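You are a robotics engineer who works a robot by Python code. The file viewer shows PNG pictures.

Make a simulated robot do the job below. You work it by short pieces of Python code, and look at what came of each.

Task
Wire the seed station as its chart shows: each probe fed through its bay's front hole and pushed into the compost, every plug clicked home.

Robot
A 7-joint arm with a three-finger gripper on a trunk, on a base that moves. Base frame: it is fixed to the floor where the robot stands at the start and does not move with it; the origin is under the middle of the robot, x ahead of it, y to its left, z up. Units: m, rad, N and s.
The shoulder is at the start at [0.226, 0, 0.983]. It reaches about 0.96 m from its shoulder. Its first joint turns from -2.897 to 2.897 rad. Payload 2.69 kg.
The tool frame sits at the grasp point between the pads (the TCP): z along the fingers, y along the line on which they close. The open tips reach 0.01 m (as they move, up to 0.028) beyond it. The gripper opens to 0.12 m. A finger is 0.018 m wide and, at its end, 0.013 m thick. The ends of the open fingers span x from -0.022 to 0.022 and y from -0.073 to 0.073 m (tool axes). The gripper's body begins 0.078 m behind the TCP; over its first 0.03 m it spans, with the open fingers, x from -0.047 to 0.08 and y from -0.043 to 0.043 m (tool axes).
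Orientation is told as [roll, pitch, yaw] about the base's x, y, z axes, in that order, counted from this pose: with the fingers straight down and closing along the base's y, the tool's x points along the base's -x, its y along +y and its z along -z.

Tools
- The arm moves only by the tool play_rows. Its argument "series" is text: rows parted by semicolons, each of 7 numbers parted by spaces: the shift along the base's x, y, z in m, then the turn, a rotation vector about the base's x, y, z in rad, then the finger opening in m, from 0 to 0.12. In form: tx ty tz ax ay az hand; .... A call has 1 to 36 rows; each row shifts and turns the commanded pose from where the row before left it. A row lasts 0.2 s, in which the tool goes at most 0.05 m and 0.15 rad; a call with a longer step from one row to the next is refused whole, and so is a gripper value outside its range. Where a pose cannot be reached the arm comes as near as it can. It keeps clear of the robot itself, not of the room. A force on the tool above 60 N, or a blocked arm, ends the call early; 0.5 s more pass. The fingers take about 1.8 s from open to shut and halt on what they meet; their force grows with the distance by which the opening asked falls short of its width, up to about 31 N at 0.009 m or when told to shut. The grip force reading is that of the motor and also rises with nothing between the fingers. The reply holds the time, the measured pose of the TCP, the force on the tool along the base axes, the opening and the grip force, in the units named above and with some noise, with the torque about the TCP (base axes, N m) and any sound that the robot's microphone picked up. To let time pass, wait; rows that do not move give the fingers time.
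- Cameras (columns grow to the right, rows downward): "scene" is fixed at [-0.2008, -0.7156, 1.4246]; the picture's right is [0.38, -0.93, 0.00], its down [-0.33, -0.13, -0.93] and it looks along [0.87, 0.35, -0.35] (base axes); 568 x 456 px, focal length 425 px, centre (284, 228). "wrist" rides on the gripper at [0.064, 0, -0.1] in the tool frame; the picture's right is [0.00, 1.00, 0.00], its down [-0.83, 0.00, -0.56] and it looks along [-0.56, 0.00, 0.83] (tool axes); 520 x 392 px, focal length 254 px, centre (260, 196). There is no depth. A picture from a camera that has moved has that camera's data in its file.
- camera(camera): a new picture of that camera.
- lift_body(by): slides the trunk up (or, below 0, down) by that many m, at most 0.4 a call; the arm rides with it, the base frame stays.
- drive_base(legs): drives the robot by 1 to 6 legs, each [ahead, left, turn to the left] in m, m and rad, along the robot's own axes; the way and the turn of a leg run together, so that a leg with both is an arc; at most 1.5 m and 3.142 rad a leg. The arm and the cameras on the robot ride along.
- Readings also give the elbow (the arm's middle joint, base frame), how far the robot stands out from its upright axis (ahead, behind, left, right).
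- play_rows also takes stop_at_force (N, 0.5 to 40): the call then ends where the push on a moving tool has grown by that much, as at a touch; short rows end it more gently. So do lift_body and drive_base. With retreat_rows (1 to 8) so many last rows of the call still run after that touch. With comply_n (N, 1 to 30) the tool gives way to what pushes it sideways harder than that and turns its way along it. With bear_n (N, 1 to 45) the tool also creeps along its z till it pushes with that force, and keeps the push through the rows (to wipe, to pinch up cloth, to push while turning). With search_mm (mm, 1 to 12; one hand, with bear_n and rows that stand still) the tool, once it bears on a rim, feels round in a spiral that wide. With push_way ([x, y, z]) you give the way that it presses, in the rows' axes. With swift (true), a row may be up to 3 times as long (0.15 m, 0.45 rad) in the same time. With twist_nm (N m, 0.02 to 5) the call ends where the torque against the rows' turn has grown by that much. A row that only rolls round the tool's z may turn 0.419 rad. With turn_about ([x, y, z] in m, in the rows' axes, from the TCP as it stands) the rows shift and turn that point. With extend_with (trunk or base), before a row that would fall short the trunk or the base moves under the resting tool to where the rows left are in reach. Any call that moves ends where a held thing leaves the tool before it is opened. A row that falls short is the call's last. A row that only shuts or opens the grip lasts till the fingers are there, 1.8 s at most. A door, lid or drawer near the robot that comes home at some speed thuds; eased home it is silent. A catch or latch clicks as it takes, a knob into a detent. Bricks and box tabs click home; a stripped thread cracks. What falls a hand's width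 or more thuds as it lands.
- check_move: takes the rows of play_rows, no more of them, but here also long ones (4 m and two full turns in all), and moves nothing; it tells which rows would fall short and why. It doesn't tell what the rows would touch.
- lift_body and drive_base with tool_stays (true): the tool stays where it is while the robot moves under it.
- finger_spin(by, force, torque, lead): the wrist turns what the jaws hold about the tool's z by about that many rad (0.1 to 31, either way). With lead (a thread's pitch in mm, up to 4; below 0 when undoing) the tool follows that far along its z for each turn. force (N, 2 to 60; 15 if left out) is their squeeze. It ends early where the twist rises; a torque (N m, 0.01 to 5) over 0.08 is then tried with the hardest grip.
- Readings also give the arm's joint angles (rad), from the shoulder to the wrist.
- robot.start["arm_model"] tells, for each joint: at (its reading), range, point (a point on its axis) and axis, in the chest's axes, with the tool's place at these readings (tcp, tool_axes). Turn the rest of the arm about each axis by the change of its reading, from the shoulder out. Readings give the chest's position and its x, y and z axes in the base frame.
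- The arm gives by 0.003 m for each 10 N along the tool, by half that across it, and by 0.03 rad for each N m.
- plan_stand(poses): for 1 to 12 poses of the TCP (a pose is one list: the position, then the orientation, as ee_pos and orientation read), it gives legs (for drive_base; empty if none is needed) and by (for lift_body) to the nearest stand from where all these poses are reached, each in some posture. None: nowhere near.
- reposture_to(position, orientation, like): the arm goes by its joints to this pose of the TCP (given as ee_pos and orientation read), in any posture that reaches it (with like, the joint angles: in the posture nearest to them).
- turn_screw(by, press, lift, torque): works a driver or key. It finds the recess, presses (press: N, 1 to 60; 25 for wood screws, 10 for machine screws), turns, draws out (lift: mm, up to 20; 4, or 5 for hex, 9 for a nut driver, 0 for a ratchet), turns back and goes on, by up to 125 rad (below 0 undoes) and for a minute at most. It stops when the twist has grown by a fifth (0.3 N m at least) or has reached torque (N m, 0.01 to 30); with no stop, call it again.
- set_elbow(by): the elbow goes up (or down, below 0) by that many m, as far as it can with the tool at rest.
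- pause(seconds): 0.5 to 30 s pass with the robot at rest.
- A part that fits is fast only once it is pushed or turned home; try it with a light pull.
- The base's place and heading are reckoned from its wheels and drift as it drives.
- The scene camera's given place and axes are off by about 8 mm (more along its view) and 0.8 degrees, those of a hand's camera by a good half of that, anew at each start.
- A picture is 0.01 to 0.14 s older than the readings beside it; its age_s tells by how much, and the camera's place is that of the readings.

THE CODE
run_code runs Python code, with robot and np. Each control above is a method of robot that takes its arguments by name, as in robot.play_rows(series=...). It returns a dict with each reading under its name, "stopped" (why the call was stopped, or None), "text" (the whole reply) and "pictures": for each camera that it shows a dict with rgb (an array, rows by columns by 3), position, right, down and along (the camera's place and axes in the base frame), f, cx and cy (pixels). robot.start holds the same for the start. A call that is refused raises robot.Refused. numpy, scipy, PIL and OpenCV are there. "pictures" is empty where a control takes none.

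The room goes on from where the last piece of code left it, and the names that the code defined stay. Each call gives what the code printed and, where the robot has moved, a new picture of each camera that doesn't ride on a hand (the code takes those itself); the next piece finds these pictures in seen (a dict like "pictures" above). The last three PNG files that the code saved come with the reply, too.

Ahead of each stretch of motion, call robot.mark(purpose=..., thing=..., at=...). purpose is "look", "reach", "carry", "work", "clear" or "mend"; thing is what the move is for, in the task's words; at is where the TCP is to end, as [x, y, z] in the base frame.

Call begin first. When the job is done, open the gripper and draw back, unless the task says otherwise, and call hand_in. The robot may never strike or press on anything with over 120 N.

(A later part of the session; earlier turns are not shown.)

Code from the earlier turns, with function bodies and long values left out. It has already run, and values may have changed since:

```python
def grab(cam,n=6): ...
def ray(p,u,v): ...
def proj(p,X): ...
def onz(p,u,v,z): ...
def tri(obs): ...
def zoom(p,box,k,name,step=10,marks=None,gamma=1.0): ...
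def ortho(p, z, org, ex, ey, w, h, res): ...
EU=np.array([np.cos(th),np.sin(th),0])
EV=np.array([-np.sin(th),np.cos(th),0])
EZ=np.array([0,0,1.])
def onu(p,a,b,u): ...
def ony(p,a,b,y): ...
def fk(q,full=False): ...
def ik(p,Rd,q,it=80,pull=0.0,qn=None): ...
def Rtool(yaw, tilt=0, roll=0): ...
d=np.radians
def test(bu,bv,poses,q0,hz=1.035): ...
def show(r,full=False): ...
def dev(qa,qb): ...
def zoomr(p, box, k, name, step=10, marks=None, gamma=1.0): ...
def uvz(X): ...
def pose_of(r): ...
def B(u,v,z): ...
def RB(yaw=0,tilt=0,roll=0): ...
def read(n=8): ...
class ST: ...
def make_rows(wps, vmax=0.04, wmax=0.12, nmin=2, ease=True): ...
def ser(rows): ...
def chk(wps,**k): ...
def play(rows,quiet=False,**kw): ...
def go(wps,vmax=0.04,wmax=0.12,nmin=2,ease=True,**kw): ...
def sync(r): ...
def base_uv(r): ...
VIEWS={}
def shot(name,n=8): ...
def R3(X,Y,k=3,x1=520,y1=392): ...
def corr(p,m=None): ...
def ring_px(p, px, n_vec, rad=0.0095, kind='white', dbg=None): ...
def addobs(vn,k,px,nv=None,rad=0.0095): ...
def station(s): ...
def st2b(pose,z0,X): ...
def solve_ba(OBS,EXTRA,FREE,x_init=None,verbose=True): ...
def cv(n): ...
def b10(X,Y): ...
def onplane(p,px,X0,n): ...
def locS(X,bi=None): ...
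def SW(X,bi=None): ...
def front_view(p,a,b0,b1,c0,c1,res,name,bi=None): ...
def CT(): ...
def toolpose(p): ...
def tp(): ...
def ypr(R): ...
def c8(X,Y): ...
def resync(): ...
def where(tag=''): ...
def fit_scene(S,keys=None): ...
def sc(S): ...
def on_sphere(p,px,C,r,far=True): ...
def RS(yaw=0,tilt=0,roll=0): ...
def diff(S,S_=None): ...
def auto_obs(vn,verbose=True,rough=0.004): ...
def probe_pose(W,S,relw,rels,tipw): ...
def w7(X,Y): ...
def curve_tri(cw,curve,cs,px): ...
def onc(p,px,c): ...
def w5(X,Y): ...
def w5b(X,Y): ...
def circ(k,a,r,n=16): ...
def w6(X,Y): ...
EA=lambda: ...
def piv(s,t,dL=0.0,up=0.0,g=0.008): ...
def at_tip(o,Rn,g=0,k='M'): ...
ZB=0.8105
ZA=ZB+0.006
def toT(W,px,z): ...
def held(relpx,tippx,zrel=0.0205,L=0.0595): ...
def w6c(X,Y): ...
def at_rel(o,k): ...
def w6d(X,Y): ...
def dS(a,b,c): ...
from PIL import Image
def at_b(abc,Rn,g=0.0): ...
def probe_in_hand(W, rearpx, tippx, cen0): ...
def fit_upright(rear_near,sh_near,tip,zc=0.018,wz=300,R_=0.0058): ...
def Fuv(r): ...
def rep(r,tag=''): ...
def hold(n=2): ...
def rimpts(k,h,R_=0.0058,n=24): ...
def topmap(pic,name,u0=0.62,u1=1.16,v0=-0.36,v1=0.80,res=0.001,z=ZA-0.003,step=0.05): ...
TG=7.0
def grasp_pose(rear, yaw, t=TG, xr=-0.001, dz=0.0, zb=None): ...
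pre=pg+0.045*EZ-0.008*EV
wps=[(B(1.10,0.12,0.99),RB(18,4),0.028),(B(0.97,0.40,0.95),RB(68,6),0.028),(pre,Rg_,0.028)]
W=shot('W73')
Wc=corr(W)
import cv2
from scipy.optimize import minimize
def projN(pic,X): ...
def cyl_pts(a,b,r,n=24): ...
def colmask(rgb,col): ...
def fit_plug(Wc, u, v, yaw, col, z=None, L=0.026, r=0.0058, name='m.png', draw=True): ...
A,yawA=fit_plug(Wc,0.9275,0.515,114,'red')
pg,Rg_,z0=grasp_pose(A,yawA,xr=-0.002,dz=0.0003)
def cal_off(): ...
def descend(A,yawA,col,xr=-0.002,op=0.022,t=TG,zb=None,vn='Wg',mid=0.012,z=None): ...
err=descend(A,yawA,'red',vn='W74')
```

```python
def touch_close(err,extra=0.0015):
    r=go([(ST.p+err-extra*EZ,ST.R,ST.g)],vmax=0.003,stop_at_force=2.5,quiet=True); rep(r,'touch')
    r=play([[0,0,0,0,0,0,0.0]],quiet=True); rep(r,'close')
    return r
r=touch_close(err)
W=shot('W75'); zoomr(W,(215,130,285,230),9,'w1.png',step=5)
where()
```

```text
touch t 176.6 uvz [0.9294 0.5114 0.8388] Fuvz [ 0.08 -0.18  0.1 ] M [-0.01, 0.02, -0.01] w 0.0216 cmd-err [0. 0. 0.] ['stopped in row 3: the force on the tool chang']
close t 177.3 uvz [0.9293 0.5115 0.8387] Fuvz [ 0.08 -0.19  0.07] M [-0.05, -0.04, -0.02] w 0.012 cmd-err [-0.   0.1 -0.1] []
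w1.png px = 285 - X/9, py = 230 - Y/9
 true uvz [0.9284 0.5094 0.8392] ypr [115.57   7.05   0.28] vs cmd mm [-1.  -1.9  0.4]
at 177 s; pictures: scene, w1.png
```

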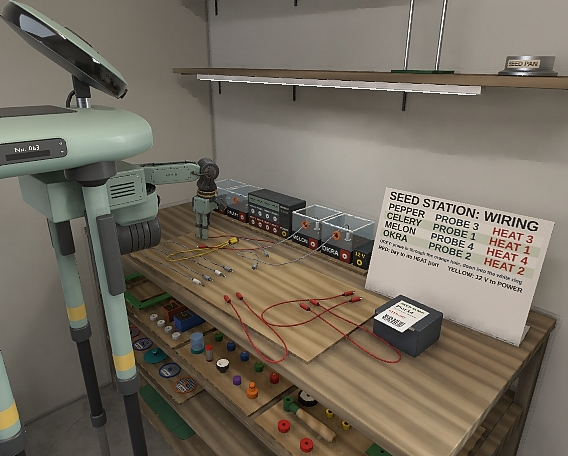

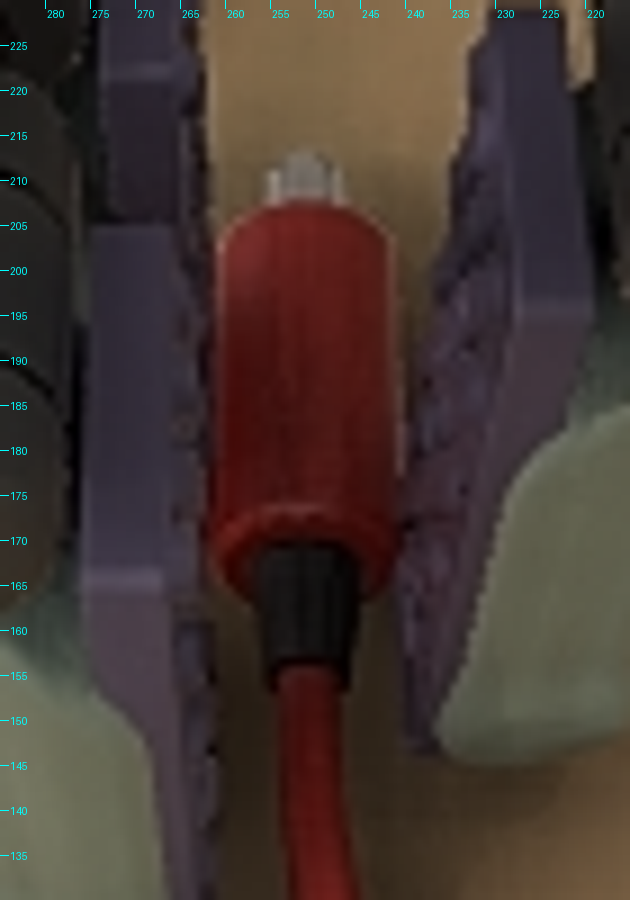

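```python
LB=0.0255; RBD=0.006
def inhand(W,col,z0=0.0217,t=TG,free_ang=False,name=None):
    C=CT(); M=colmask(W['rgb'],col) if col!='grey' else None
    K=4; x0,x1,y0,y1=232,270,150,225
    Mk=cv2.resize(M[y0:y1,x0:x1],None,fx=K,fy=K,interpolation=cv2.INTER_LINEAR)
    def geo(q):
        ang=d(q[2]) if free_ang else d(t)
        e=np.array([-np.cos(ang),np.tan(d(q[3])),np.sin(ang)]); e/=np.linalg.norm(e)
        a=np.array([0,q[1]/1000,z0])-q[0]/1000*e
        return a,e
    def poly(a,b,rr):
        P=(projN(C,cyl_pts(a,b,rr))-[x0,y0])*K-0.5
        im=np.zeros(Mk.shape,np.uint8); cv2.fillConvexPoly(im,cv2.convexHull((P*16).astype(np.int32)),255,cv2.LINE_AA,4); return im/255.
    def cost(q):
        a,e=geo(q); body=poly(a,a+LB*e,RBD)*(1-poly(a-0.009*e,a,0.0034))
        return -np.sum(body*(2*Mk-0.8))
    s=np.array([-3,0,t,0.]); o=minimize(cost,s,method='Nelder-Mead',options=dict(xatol=0.02,fatol=0.3,initial_simplex=np.vstack([s,s+np.diag([2,1,4,3])])))
    a,e=geo(o.x); print('in hand: xr %.1f y %.1f ang %.1f side %.1f'%(o.x[0],o.x[1],o.x[2] if free_ang else t,o.x[3]))
    if name:
        K2=11; im=cv2.resize(np.clip(W['rgb'],0,255).astype(np.uint8)[y0:y1,x0:x1],None,fx=K2,fy=K2,interpolation=cv2.INTER_CUBIC)
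        for aa,bb,rr in ((a,a+LB*e,RBD),(a+LB*e,a+(LB+0.009)*e,0.0025)):
            P=(projN(C,cyl_pts(aa,bb,rr))-[x0,y0])*K2-0.5
            cv2.polylines(im,[cv2.convexHull(P.astype(np.int32))],True,(0,255,0),1)
        Image.fromarray(im).rotate(180).save(name)
    return a,e
aT,eT=inhand(W,'red',name='w1.png')
faceT=aT+LB*eT; print(faceT)
STN=station(ST.P['s']); print({k:np.round(v,4) for k,v in STN.items()} if isinstance(STN,dict) else STN)
```

```text
in hand: xr -2.1 y 0.3 ang 7.0 side -0.8
[-0.0274 -0.0001  0.0251]
{'h4': array([0., 0., 0.]), 'p4': array([0.    , 0.    , 0.0459]), 'h3': array([0.   , 0.042, 0.   ]), 'p3': array([0.    , 0.042 , 0.0459]), 'h2': array([0.   , 0.084, 0.   ]), 'p2': array([0.    , 0.084 , 0.0459]), 'h1': array([0.    , 0.1261, 0.    ]), 'p1': array([0.    , 0.1261, 0.0459]), 'pw': array([ 0.   , -0.049,  0.   ]), 'v12': array([-0.0001, -0.388 ,  0.0003]), 'sM': array([-0.    , -0.191 ,  0.0022]), 'rM': array([ 0.0661, -0.1517,  0.0303]), 'sO': array([-0.    , -0.329 ,  0.0022]), 'rO': array([ 0.0661, -0.2897,  0.0303]), 'sC': array([-0.    ,  0.1931,  0.0022]), 'rC': array([0.0661, 0.2325, 0.0303]), 'sP': array([-0.    ,  0.3311,  0.0022]), 'rP': array([0.0661, 0.3705, 0.0303])}
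at 177 s; pictures: w1.png
```

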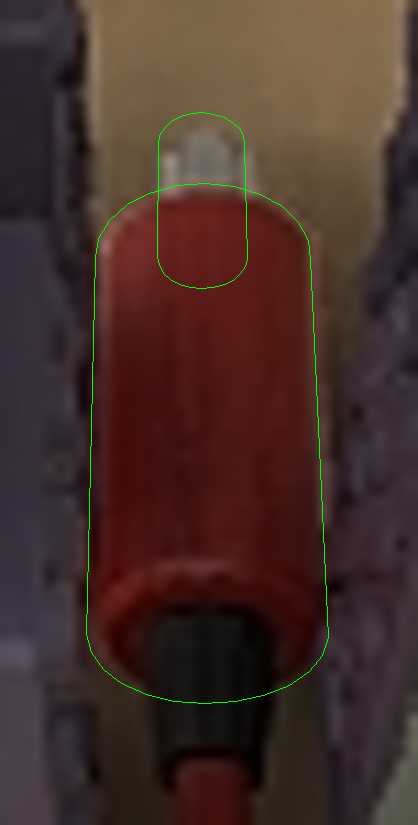

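```python
faceT=np.array([-0.0272,0.0,0.0250])
def at_sock(k,a,Rn=None,db=0.0,dc=0.0,g=0.0):
    Rn=RS(0,TG) if Rn is None else Rn
    return (SW(STN[k]+np.array([a,db,dc]))-Rn@faceT,Rn,g)
pre=at_sock('sP',-0.021)
robot.mark(purpose='carry',thing='red lead plug, to the PEPPER socket',at=[float(x) for x in at_sock('sP',0)[0]])
wps=[(ST.p+0.02*EZ+0.004*EV,RB(108,TG),0.0),(B(0.99,0.61,0.875),RB(50,TG),0.0),(pre[0]-0.025*EA()+0.004*EZ,RS(6,TG),0.0),pre]
print(chk(wps)['text'])
r=go(wps,vmax=0.035,wmax=0.13,quiet=True); rep(r,'pre')
W=shot('W76'); Wc=corr(W)
zoomr(W,(0,0,520,392),2,'w.png',step=40,marks=[proj(Wc,SW(STN[k])) for k in ('sP','sC')])
zoomr(W,(215,160,285,260),9,'w1.png',step=5,marks=[proj(Wc,SW(STN['sP']))])
where()
```

```text
every row is in reach
every row is in reach
pre t 181.3 uvz [1.0827 0.6763 0.8559] Fuvz [ 0.04 -0.09 -0.3 ] M [0.07, 0.0, 0.04] w 0.012 cmd-err [-0.1  0.9 -0.1] []
w.png px = 520 - X/2, py = 392 - Y/2
w1.png px = 285 - X/9, py = 260 - Y/9
 true uvz [1.0815 0.6745 0.8564] ypr [ 0.57  6.82 -0.14] vs cmd mm [-1.4 -1.   0.4]
at 181 s; pictures: scene, w.png, w1.png
```

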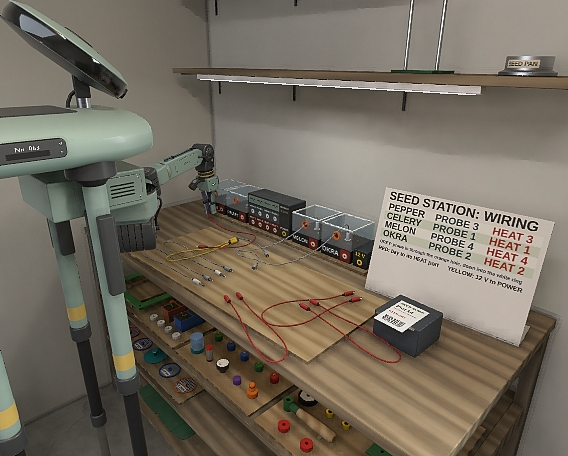

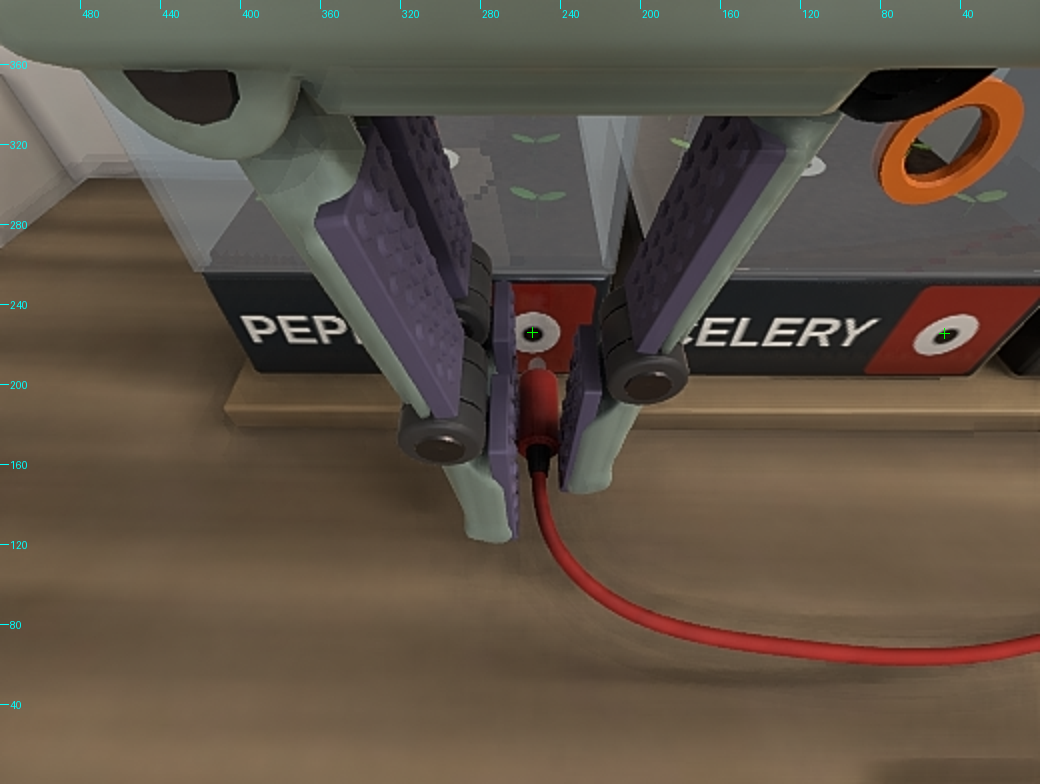

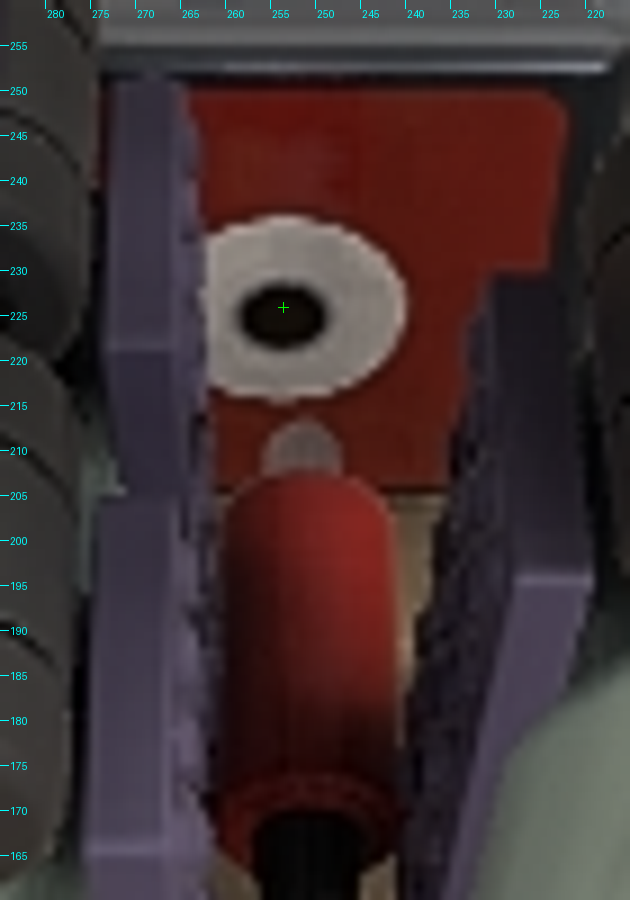

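```python
def plug_err(W,k,px=None):
    # face of the held plug relative to the socket, station axes; px: seen centre of the socket's ring
    Wc=corr(W); pT,RT=toolpose(W)
    Sx=SW(STN[k]) if px is None else onplane(Wc,px,SW(STN[k]),EA())
    f=locS(pT+RT@faceT)-locS(Sx)
    print('face rel socket abc mm',np.round(f*1000,1),'ypr',ypr(RT))
    return f
f=plug_err(W,'sP',(253.6,226.0))
r=go([(ST.p+dS(-0.0125-f[0],-f[1],-f[2]),ST.R,0.0)],vmax=0.005,quiet=True); rep(r,'near')
W=shot('W77'); Wc=corr(W)
zoomr(W,(225,190,280,245),14,'w1.png',step=5,marks=[proj(Wc,SW(STN['sP']))])
f=plug_err(W,'sP'); print(proj(Wc,SW(STN['sP'])))
```

```text
face rel socket abc mm [-22.4  -0.9   0.1] ypr [ 0.57  6.82 -0.14]
near t 182.1 uvz [1.0915 0.6778 0.8573] Fuvz [ 0.39 -0.16 -0.1 ] M [-0.01, 0.02, 0.0] w 0.012 cmd-err [-1.2  1.4  1.4] []
w1.png px = 280 - X/14, py = 245 - Y/14
face rel socket abc mm [-13.1   0.4   0.1] ypr [ 0.79  6.84 -0.13]
[251.3897 216.2641]
at 182 s; pictures: scene, w1.png
```

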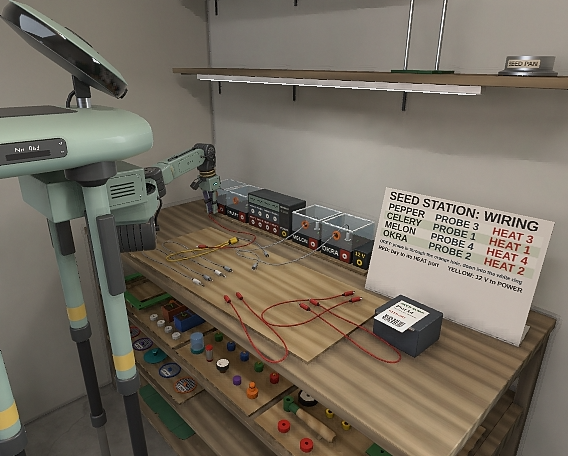

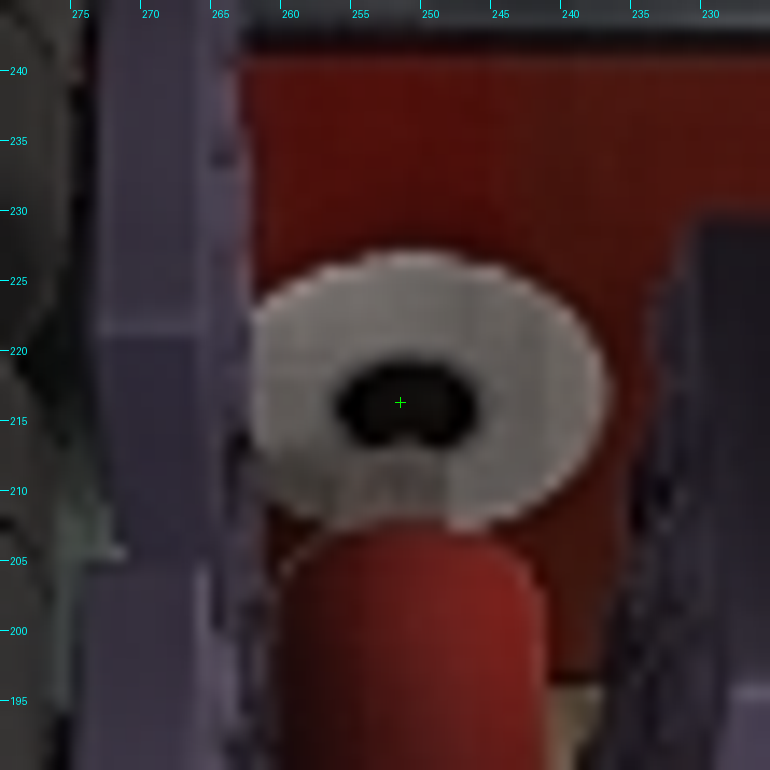

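```python
robot.mark(purpose='work',thing='red plug, clicked into the PEPPER socket',at=[float(x) for x in at_sock('sP',0)[0]])
r=go([(ST.p+dS(0.017,-0.0004,0),ST.R,0.0)],vmax=0.003,stop_at_force=16,quiet=True); rep(r,'push')
W=shot('W78'); Wc=corr(W)
zoomr(W,(225,160,280,235),12,'w1.png',step=5,marks=[proj(Wc,SW(STN['sP']))])
f=plug_err(W,'sP')
```

```text
push t 184.5 uvz [1.1028 0.6772 0.8572] Fuvz [-3.91  0.51  1.2 ] M [0.05, 0.09, 0.03] w 0.012 cmd-err [0. 0. 0.] ['heard: snap', 'stopped in row 8: the force on the tool chang']
w1.png px = 280 - X/12, py = 235 - Y/12
face rel socket abc mm [-1.9  1.   0.7] ypr [ 0.9   6.4  -0.12]
at 185 s; pictures: scene, w1.png
```

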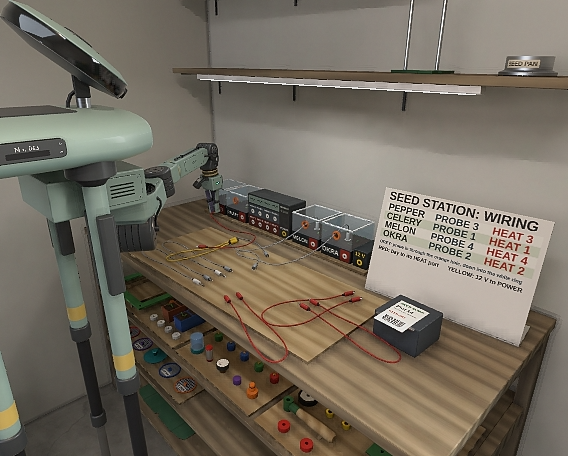

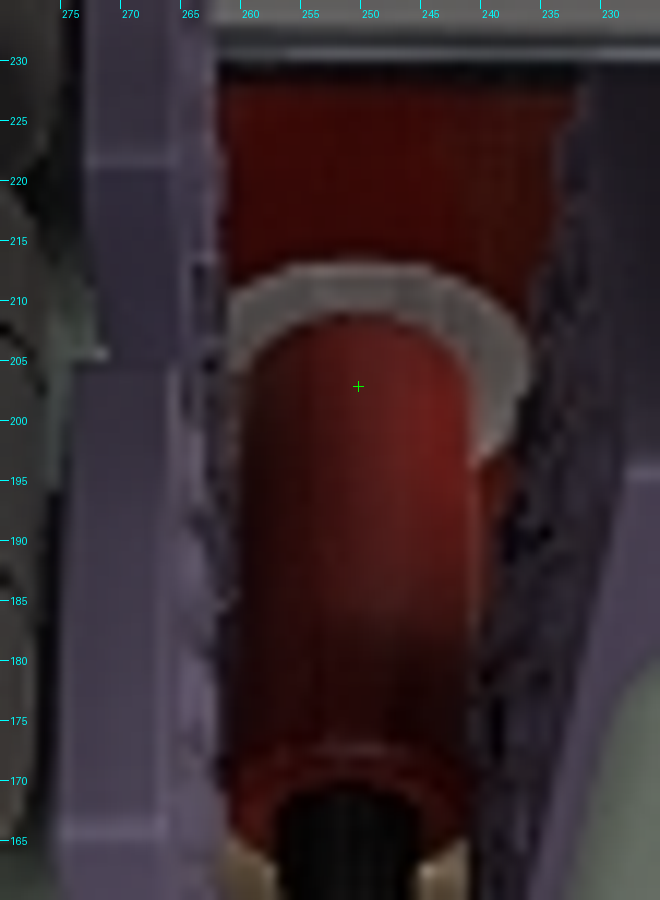

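```python
u0=r['ee_pos']
r=go([(ST.p-0.0022*EA(),ST.R,0.0)],vmax=0.003,quiet=True); rep(r,'unload')
for i in range(3):
    if Fuv(r)[0]>2: break
    r=play([list(-0.001*EA())+[0,0,0,0.0]],quiet=True); rep(r,'pull')
W=shot('W79'); Wc=corr(W)
zoomr(W,(225,160,280,235),12,'w1.png',step=5,marks=[proj(Wc,SW(STN['sP']))])
f=plug_err(W,'sP')
```

```text
unload t 185.1 uvz [1.1024 0.6771 0.8569] Fuvz [0.13 2.77 0.2 ] M [0.06, -0.05, 0.1] w 0.012 cmd-err [ 1.8 -0.1 -0.3] []
pull t 185.3 uvz [1.1024 0.6771 0.8569] Fuvz [ 2.32  1.2  -0.1 ] M [0.06, -0.01, 0.13] w 0.012 cmd-err [ 2.8 -0.1 -0.3] []
w1.png px = 280 - X/12, py = 235 - Y/12
face rel socket abc mm [-1.7  0.2  1.4] ypr [ 0.61  7.22 -0.13]
at 185 s; pictures: scene, w1.png
```

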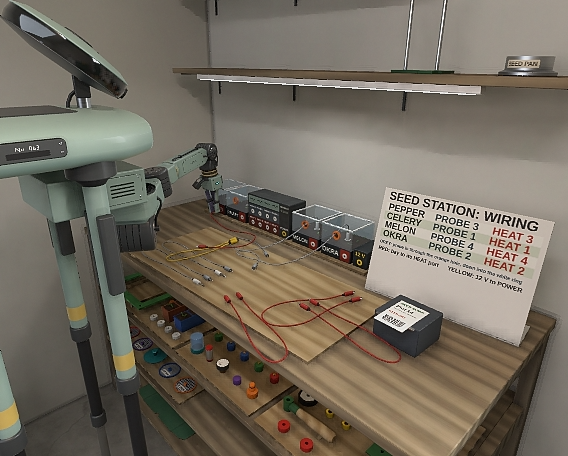

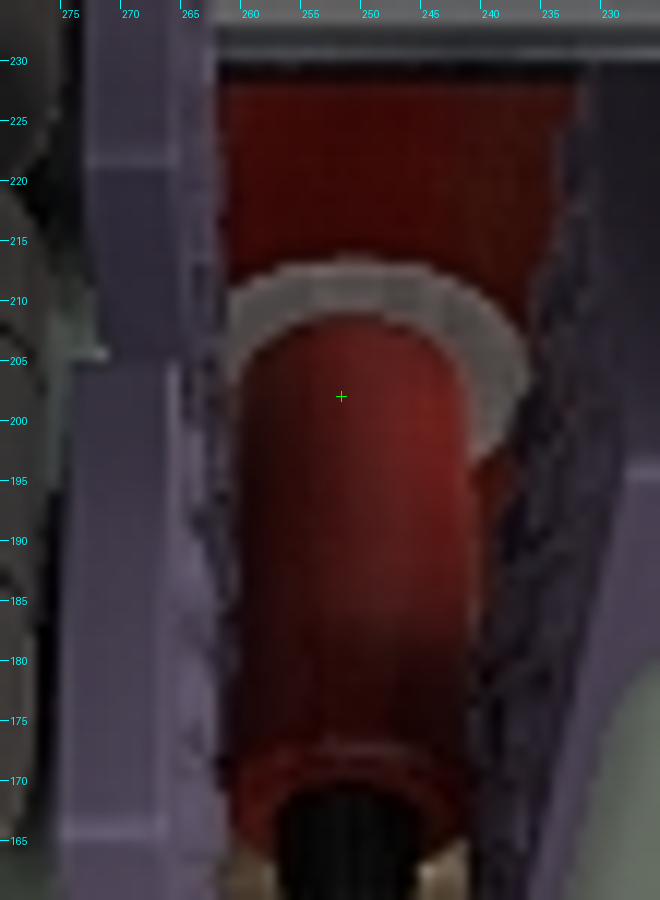

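```python
S=grab('scene',12); Sc=sc(S)
topmap(Sc,'m.png',u0=0.66,u1=1.16,v0=0.1,v1=0.75,res=0.0006)
zoom(S,(150,190,300,290),8,'s.png')
```

```text
m.png u = 1.160 - Y*0.0006, v = 0.750 - X*0.0006
at 185 s; pictures: m.png, s.png
```

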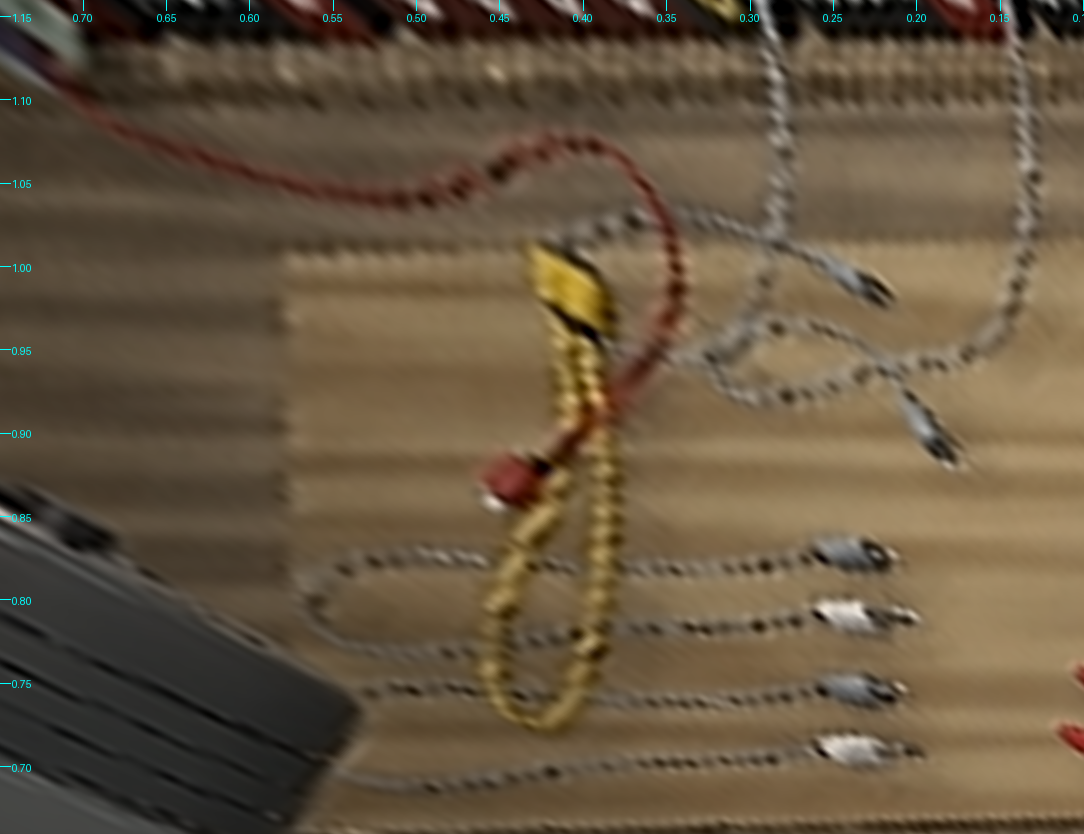

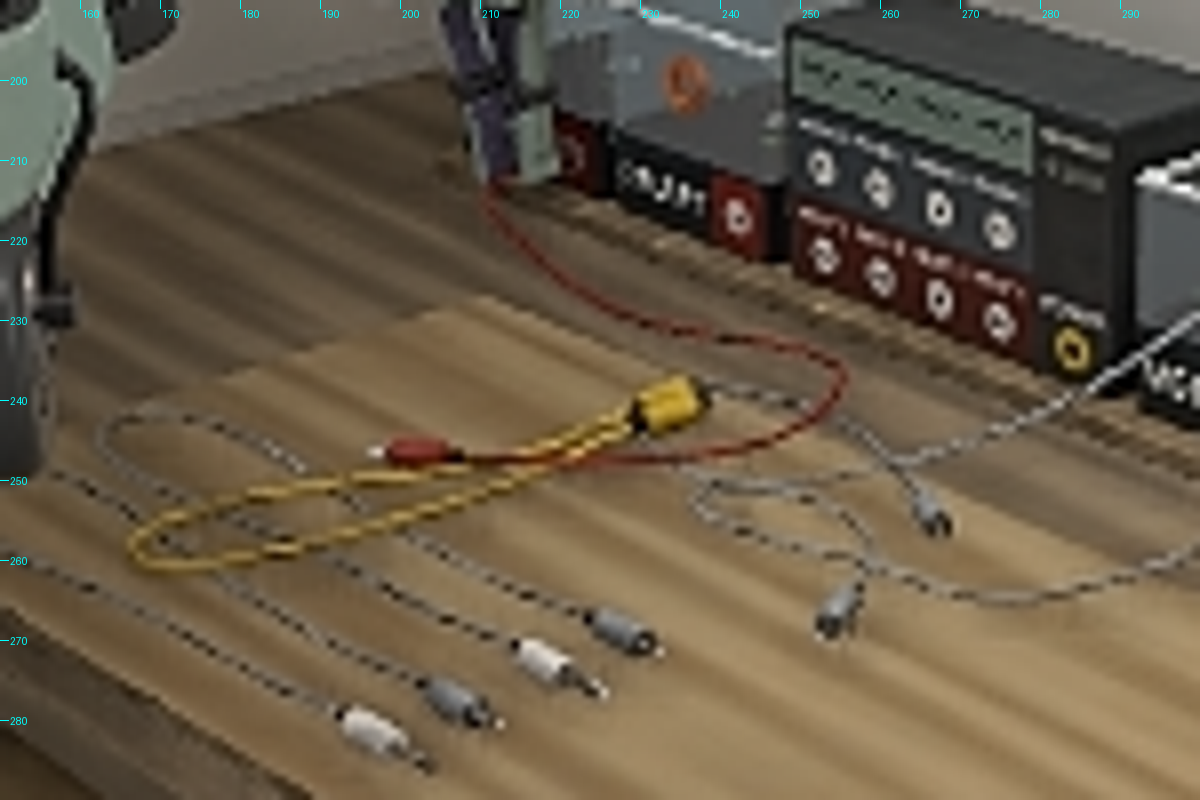

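```python
def release(op=0.024,fwd=0.0015):
    robot.mark(purpose='clear',thing='plug',at=[float(x) for x in ST.p+0.04*EZ])
    r=go([(ST.p+fwd*EA(),ST.R,op)],nmin=3,quiet=True); rep(r,'open'); return r
def pregrasp(A,yaw,h=0.04,xr=-0.002,t=TG,op=0.026):
    pg,Rn,z0=grasp_pose(A,yaw,xr=xr,t=t); e=np.cos(d(yaw))*EU+np.sin(d(yaw))*EV
    return pg,(pg+h*EZ-0.006*e,Rn,op)
release()
A=B(0.878,0.428,ZA); yawA=124
pg,pre=pregrasp(A,yawA)
robot.mark(purpose='reach',thing='other plug of the PEPPER red lead',at=[float(x) for x in pg])
wps=[(ST.p+0.025*EZ-0.006*EA(),ST.R,0.026),(B(0.99,0.57,0.905),RB(55,TG),0.026),pre]
print(chk(wps)['text'])
r=go(wps,vmax=0.04,wmax=0.14,quiet=True); rep(r,'pre')
W=shot('W80'); Wc=corr(W)
zoomr(W,(0,0,520,392),2,'w.png',step=40)
A,yawA=fit_plug(Wc,A@EU,A@EV,yawA,'red',L=LB,r=RBD)
topmap(Wc,'m2.png',u0=0.83,u1=0.93,v0=0.37,v1=0.49,res=0.000125,z=ZB+0.003,step=0.01)
```

```text
open t 186.5 uvz [1.101  0.6763 0.856 ] Fuvz [ 0.04 -0.09 -0.5 ] M [-0.02, -0.01, -0.02] w 0.024 cmd-err [-0.1 -0.9 -1.2] []
every row is in reach
every row is in reach
pre t 190.8 uvz [0.8849 0.4182 0.8774] Fuvz [ 0.17 -0.15 -0.4 ] M [0.05, 0.01, -0.05] w 0.026 cmd-err [ 1.  -1.  -0.6] []
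w.png px = 520 - X/2, py = 392 - Y/2
rear u 0.8777 v 0.4252 yaw 128.4 fill 0.75
m2.png u = 0.930 - Y*0.000125, v = 0.490 - X*0.000125
at 191 s; pictures: scene, w.png, m.png, m2.png
```

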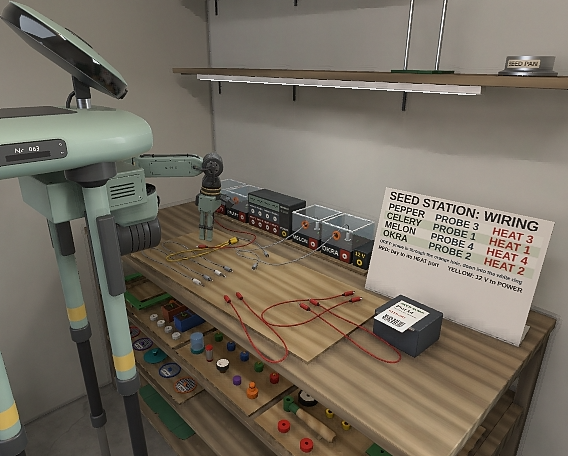

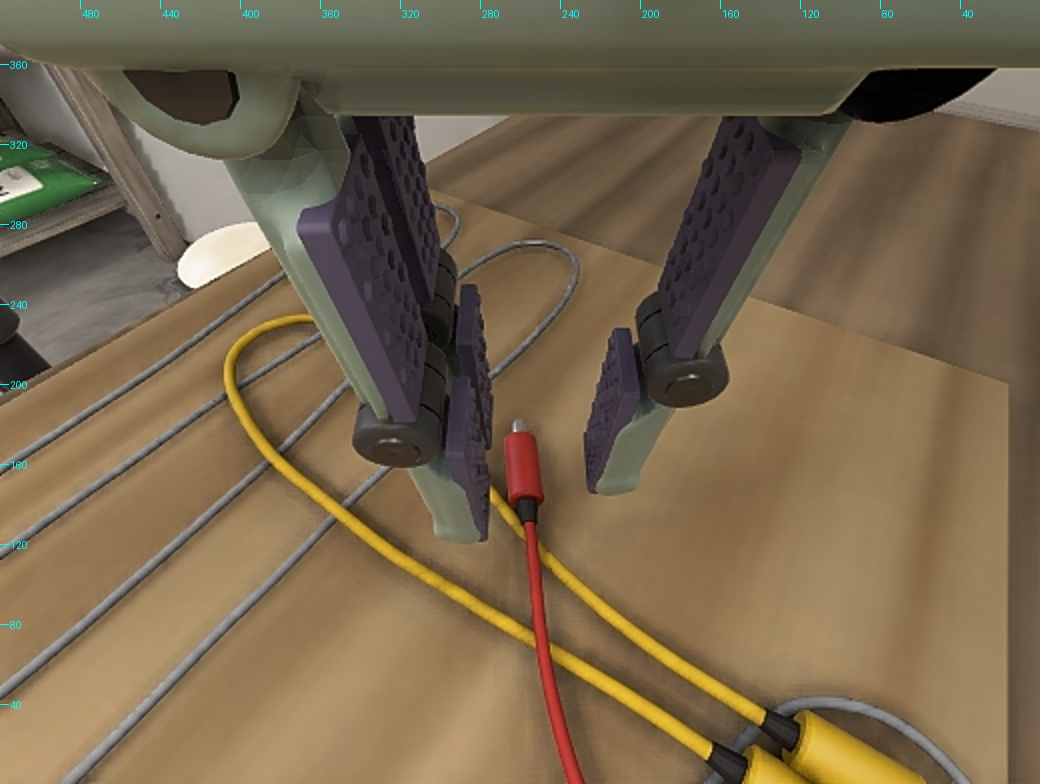

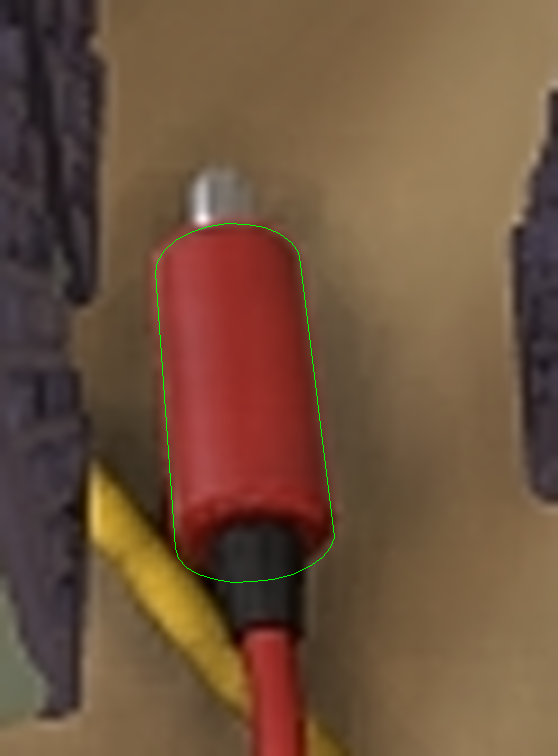

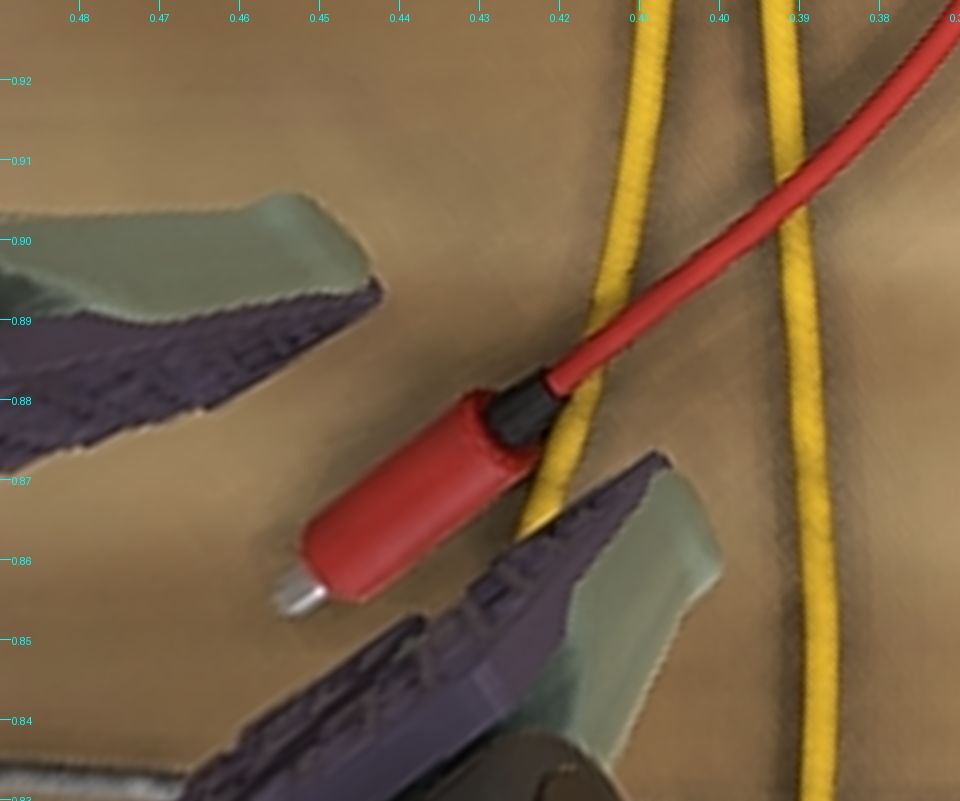

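```python
def descend(A,yawA,col,xr=-0.002,op=0.021,t=TG,zb=None,vn='Wg',mid=0.014,z=None,L=None,r_=None,low=0.005):
    pg,Rn,z0=grasp_pose(A,yawA,t=t,xr=xr,dz=0.0,zb=zb)
    off=tp()[0]-ST.p; off[2]=0; off=np.clip(off,-0.001,0.001)*0.5
    r=go([(pg+mid*EZ-off,Rn,op),(pg+low*EZ-off,Rn,op)],vmax=0.025,wmax=0.14,quiet=True); rep(r,'near')
    W=shot(vn); Wc=corr(W); pT,RT=toolpose(W)
    A2,y2=fit_plug(Wc,A@EU,A@EV,yawA,col,r=r_ or RBD,L=L or LB,z=A[2])
    pg2,_,_=grasp_pose(A2,yawA,t=t,xr=xr,zb=zb)
    err=pg2-pT; print('remaining uvz mm',np.round(uvz(err)*1000,1),'yaw diff %.1f'%(y2-ypr(RT)[0]))
    return err
err=descend(A,yawA,'red',op=0.019,vn='W81')
zoomr(VIEWS['W81'],(200,100,310,230),7,'w1.png')
```

```text
near t 191.7 uvz [0.8812 0.4216 0.8415] Fuvz [ 0.06 -0.41  0.2 ] M [0.04, 0.01, 0.01] w 0.0187 cmd-err [ 1.3 -0.2 -1.5] []
rear u 0.8779 v 0.4252 yaw 128.6 fill 0.50
remaining uvz mm [-2.1  0.9 -3.8] yaw diff 0.4
w1.png px = 310 - X/7, py = 230 - Y/7
at 192 s; pictures: scene, m.png, w1.png
```

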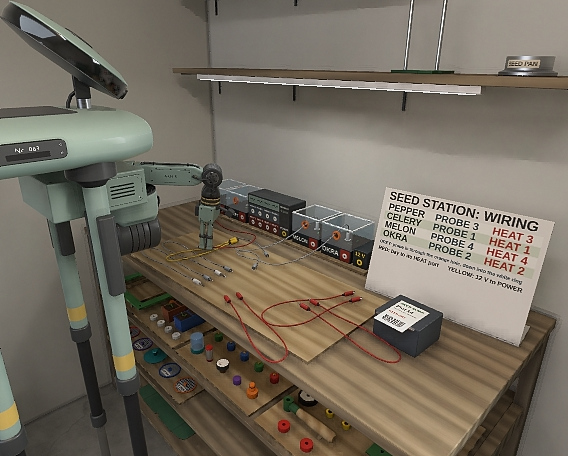

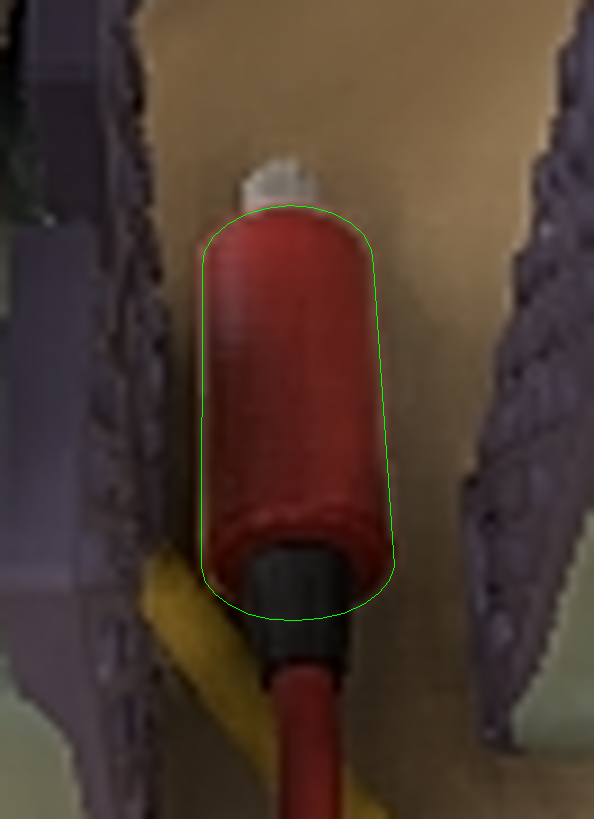

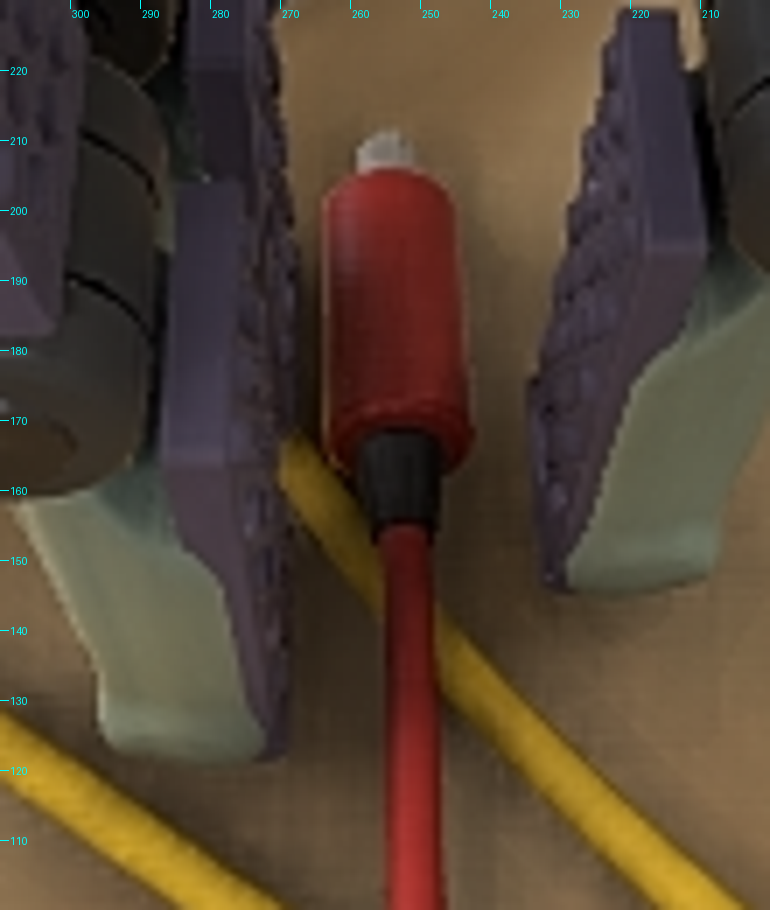

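```python
r=touch_close(err)
W=shot('W82'); aT,eT=inhand(W,'red',name='w1.png')
if abs(r['grip_width']-0.012)<0.001:
    faceT=aT+LB*eT; faceT[1]=0
    robot.mark(purpose='carry',thing='red plug of the PEPPER lead, to HEAT 3',at=[float(x) for x in at_sock('h3',0)[0]])
    r=go([(ST.p+0.03*EZ,RB(124,TG),0.0)],vmax=0.02,quiet=True); rep(r,'lift')
    W=shot('W83'); zoomr(W,(130,0,390,260),4,'w2.png',step=20)
```

```text
touch t 192.8 uvz [0.8796 0.4218 0.8396] Fuvz [0.81 0.13 1.3 ] M [0.04, 0.0, 0.03] w 0.0187 cmd-err [0. 0. 0.] ['stopped in row 2: the force on the tool chang']
close t 193.6 uvz [0.8796 0.4217 0.8395] Fuvz [-0.03  0.06  0.34] M [-0.01, -0.04, 0.01] w 0.0119 cmd-err [ 0.  -0.1 -0.1] []
in hand: xr -2.2 y 0.6 ang 7.0 side -0.3
lift t 194.4 uvz [0.8785 0.4214 0.8696] Fuvz [-0.13 -0.71  0.2 ] M [0.03, -0.01, 0.01] w 0.0119 cmd-err [-1.1 -0.4  0. ] []
w2.png px = 390 - X/4, py = 260 - Y/4
at 194 s; pictures: scene, w1.png, w2.png
```

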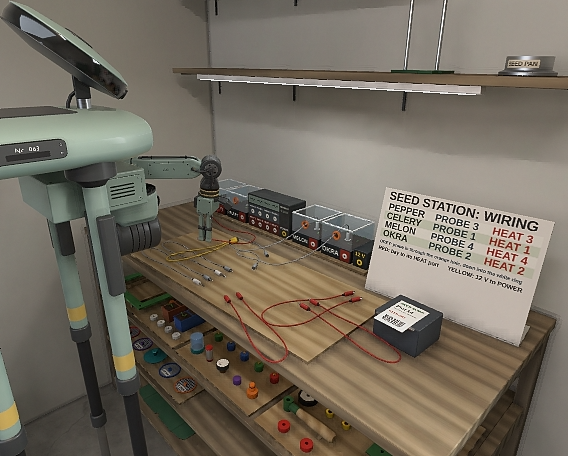

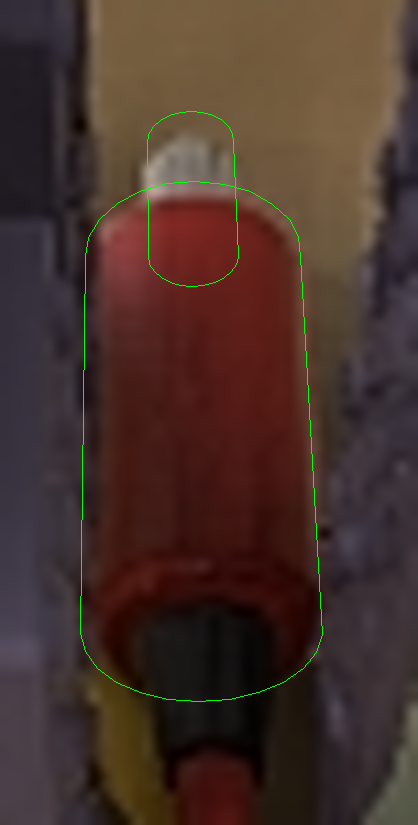

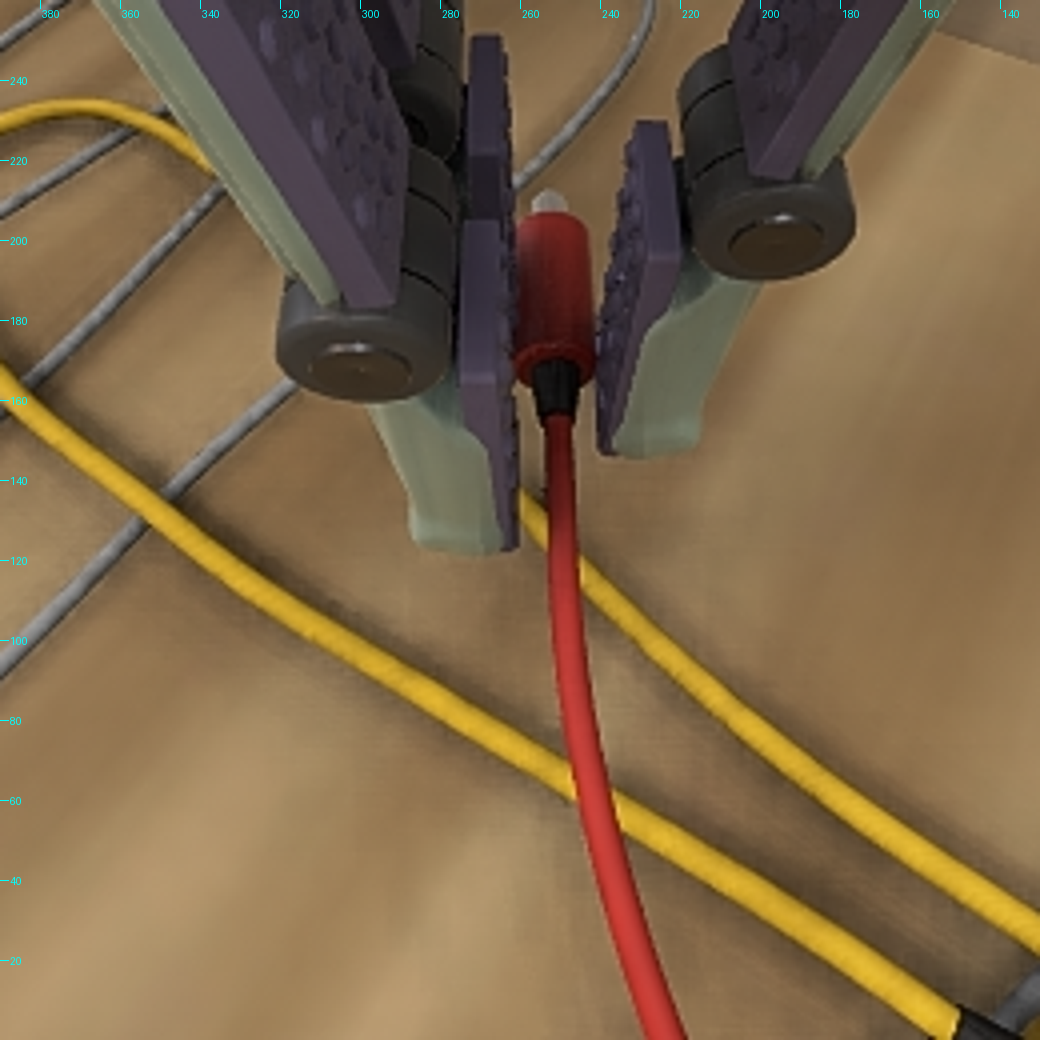

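```python
faceT=np.array([-0.0273,0.0004,0.0256])
pre=at_sock('h3',-0.019)
wps=[(B(0.91,0.46,0.895),RB(90,TG),0.0),(B(0.985,0.45,0.895),RB(38,TG),0.0),(pre[0]-0.022*EA()+0.008*EZ+0.006*EV,RS(3,TG),0.0),pre]
print(chk(wps)['text'])
r=go(wps,vmax=0.035,wmax=0.13,quiet=True); rep(r,'pre')
W=shot('W84'); Wc=corr(W)
zoomr(W,(0,0,520,392),2,'w.png',step=40,marks=[proj(Wc,SW(STN[k])) for k in ('h1','h2','h3','h4','pw','p3')])
zoomr(W,(225,160,280,245),11,'w1.png',step=5,marks=[proj(Wc,SW(STN['h3']))])
f=plug_err(W,'h3'); print(proj(Wc,SW(STN['h3'])))
S=grab('scene',8); zoom(S,(180,170,310,280),8,'s.png')
```

```text
every row is in reach
every row is in reach
pre t 198.8 uvz [1.0844 0.3859 0.8539] Fuvz [ 0.06 -0.41 -0.7 ] M [0.03, 0.03, -0.01] w 0.0119 cmd-err [-1.3 -0.  -0.5] []
w.png px = 520 - X/2, py = 392 - Y/2
w1.png px = 280 - X/11, py = 245 - Y/11
face rel socket abc mm [-20.2   0.2  -0.6] ypr [0.55 7.4  0.12]
[252.5137 223.7798]
at 199 s; pictures: scene, w.png, w1.png, s.png
```

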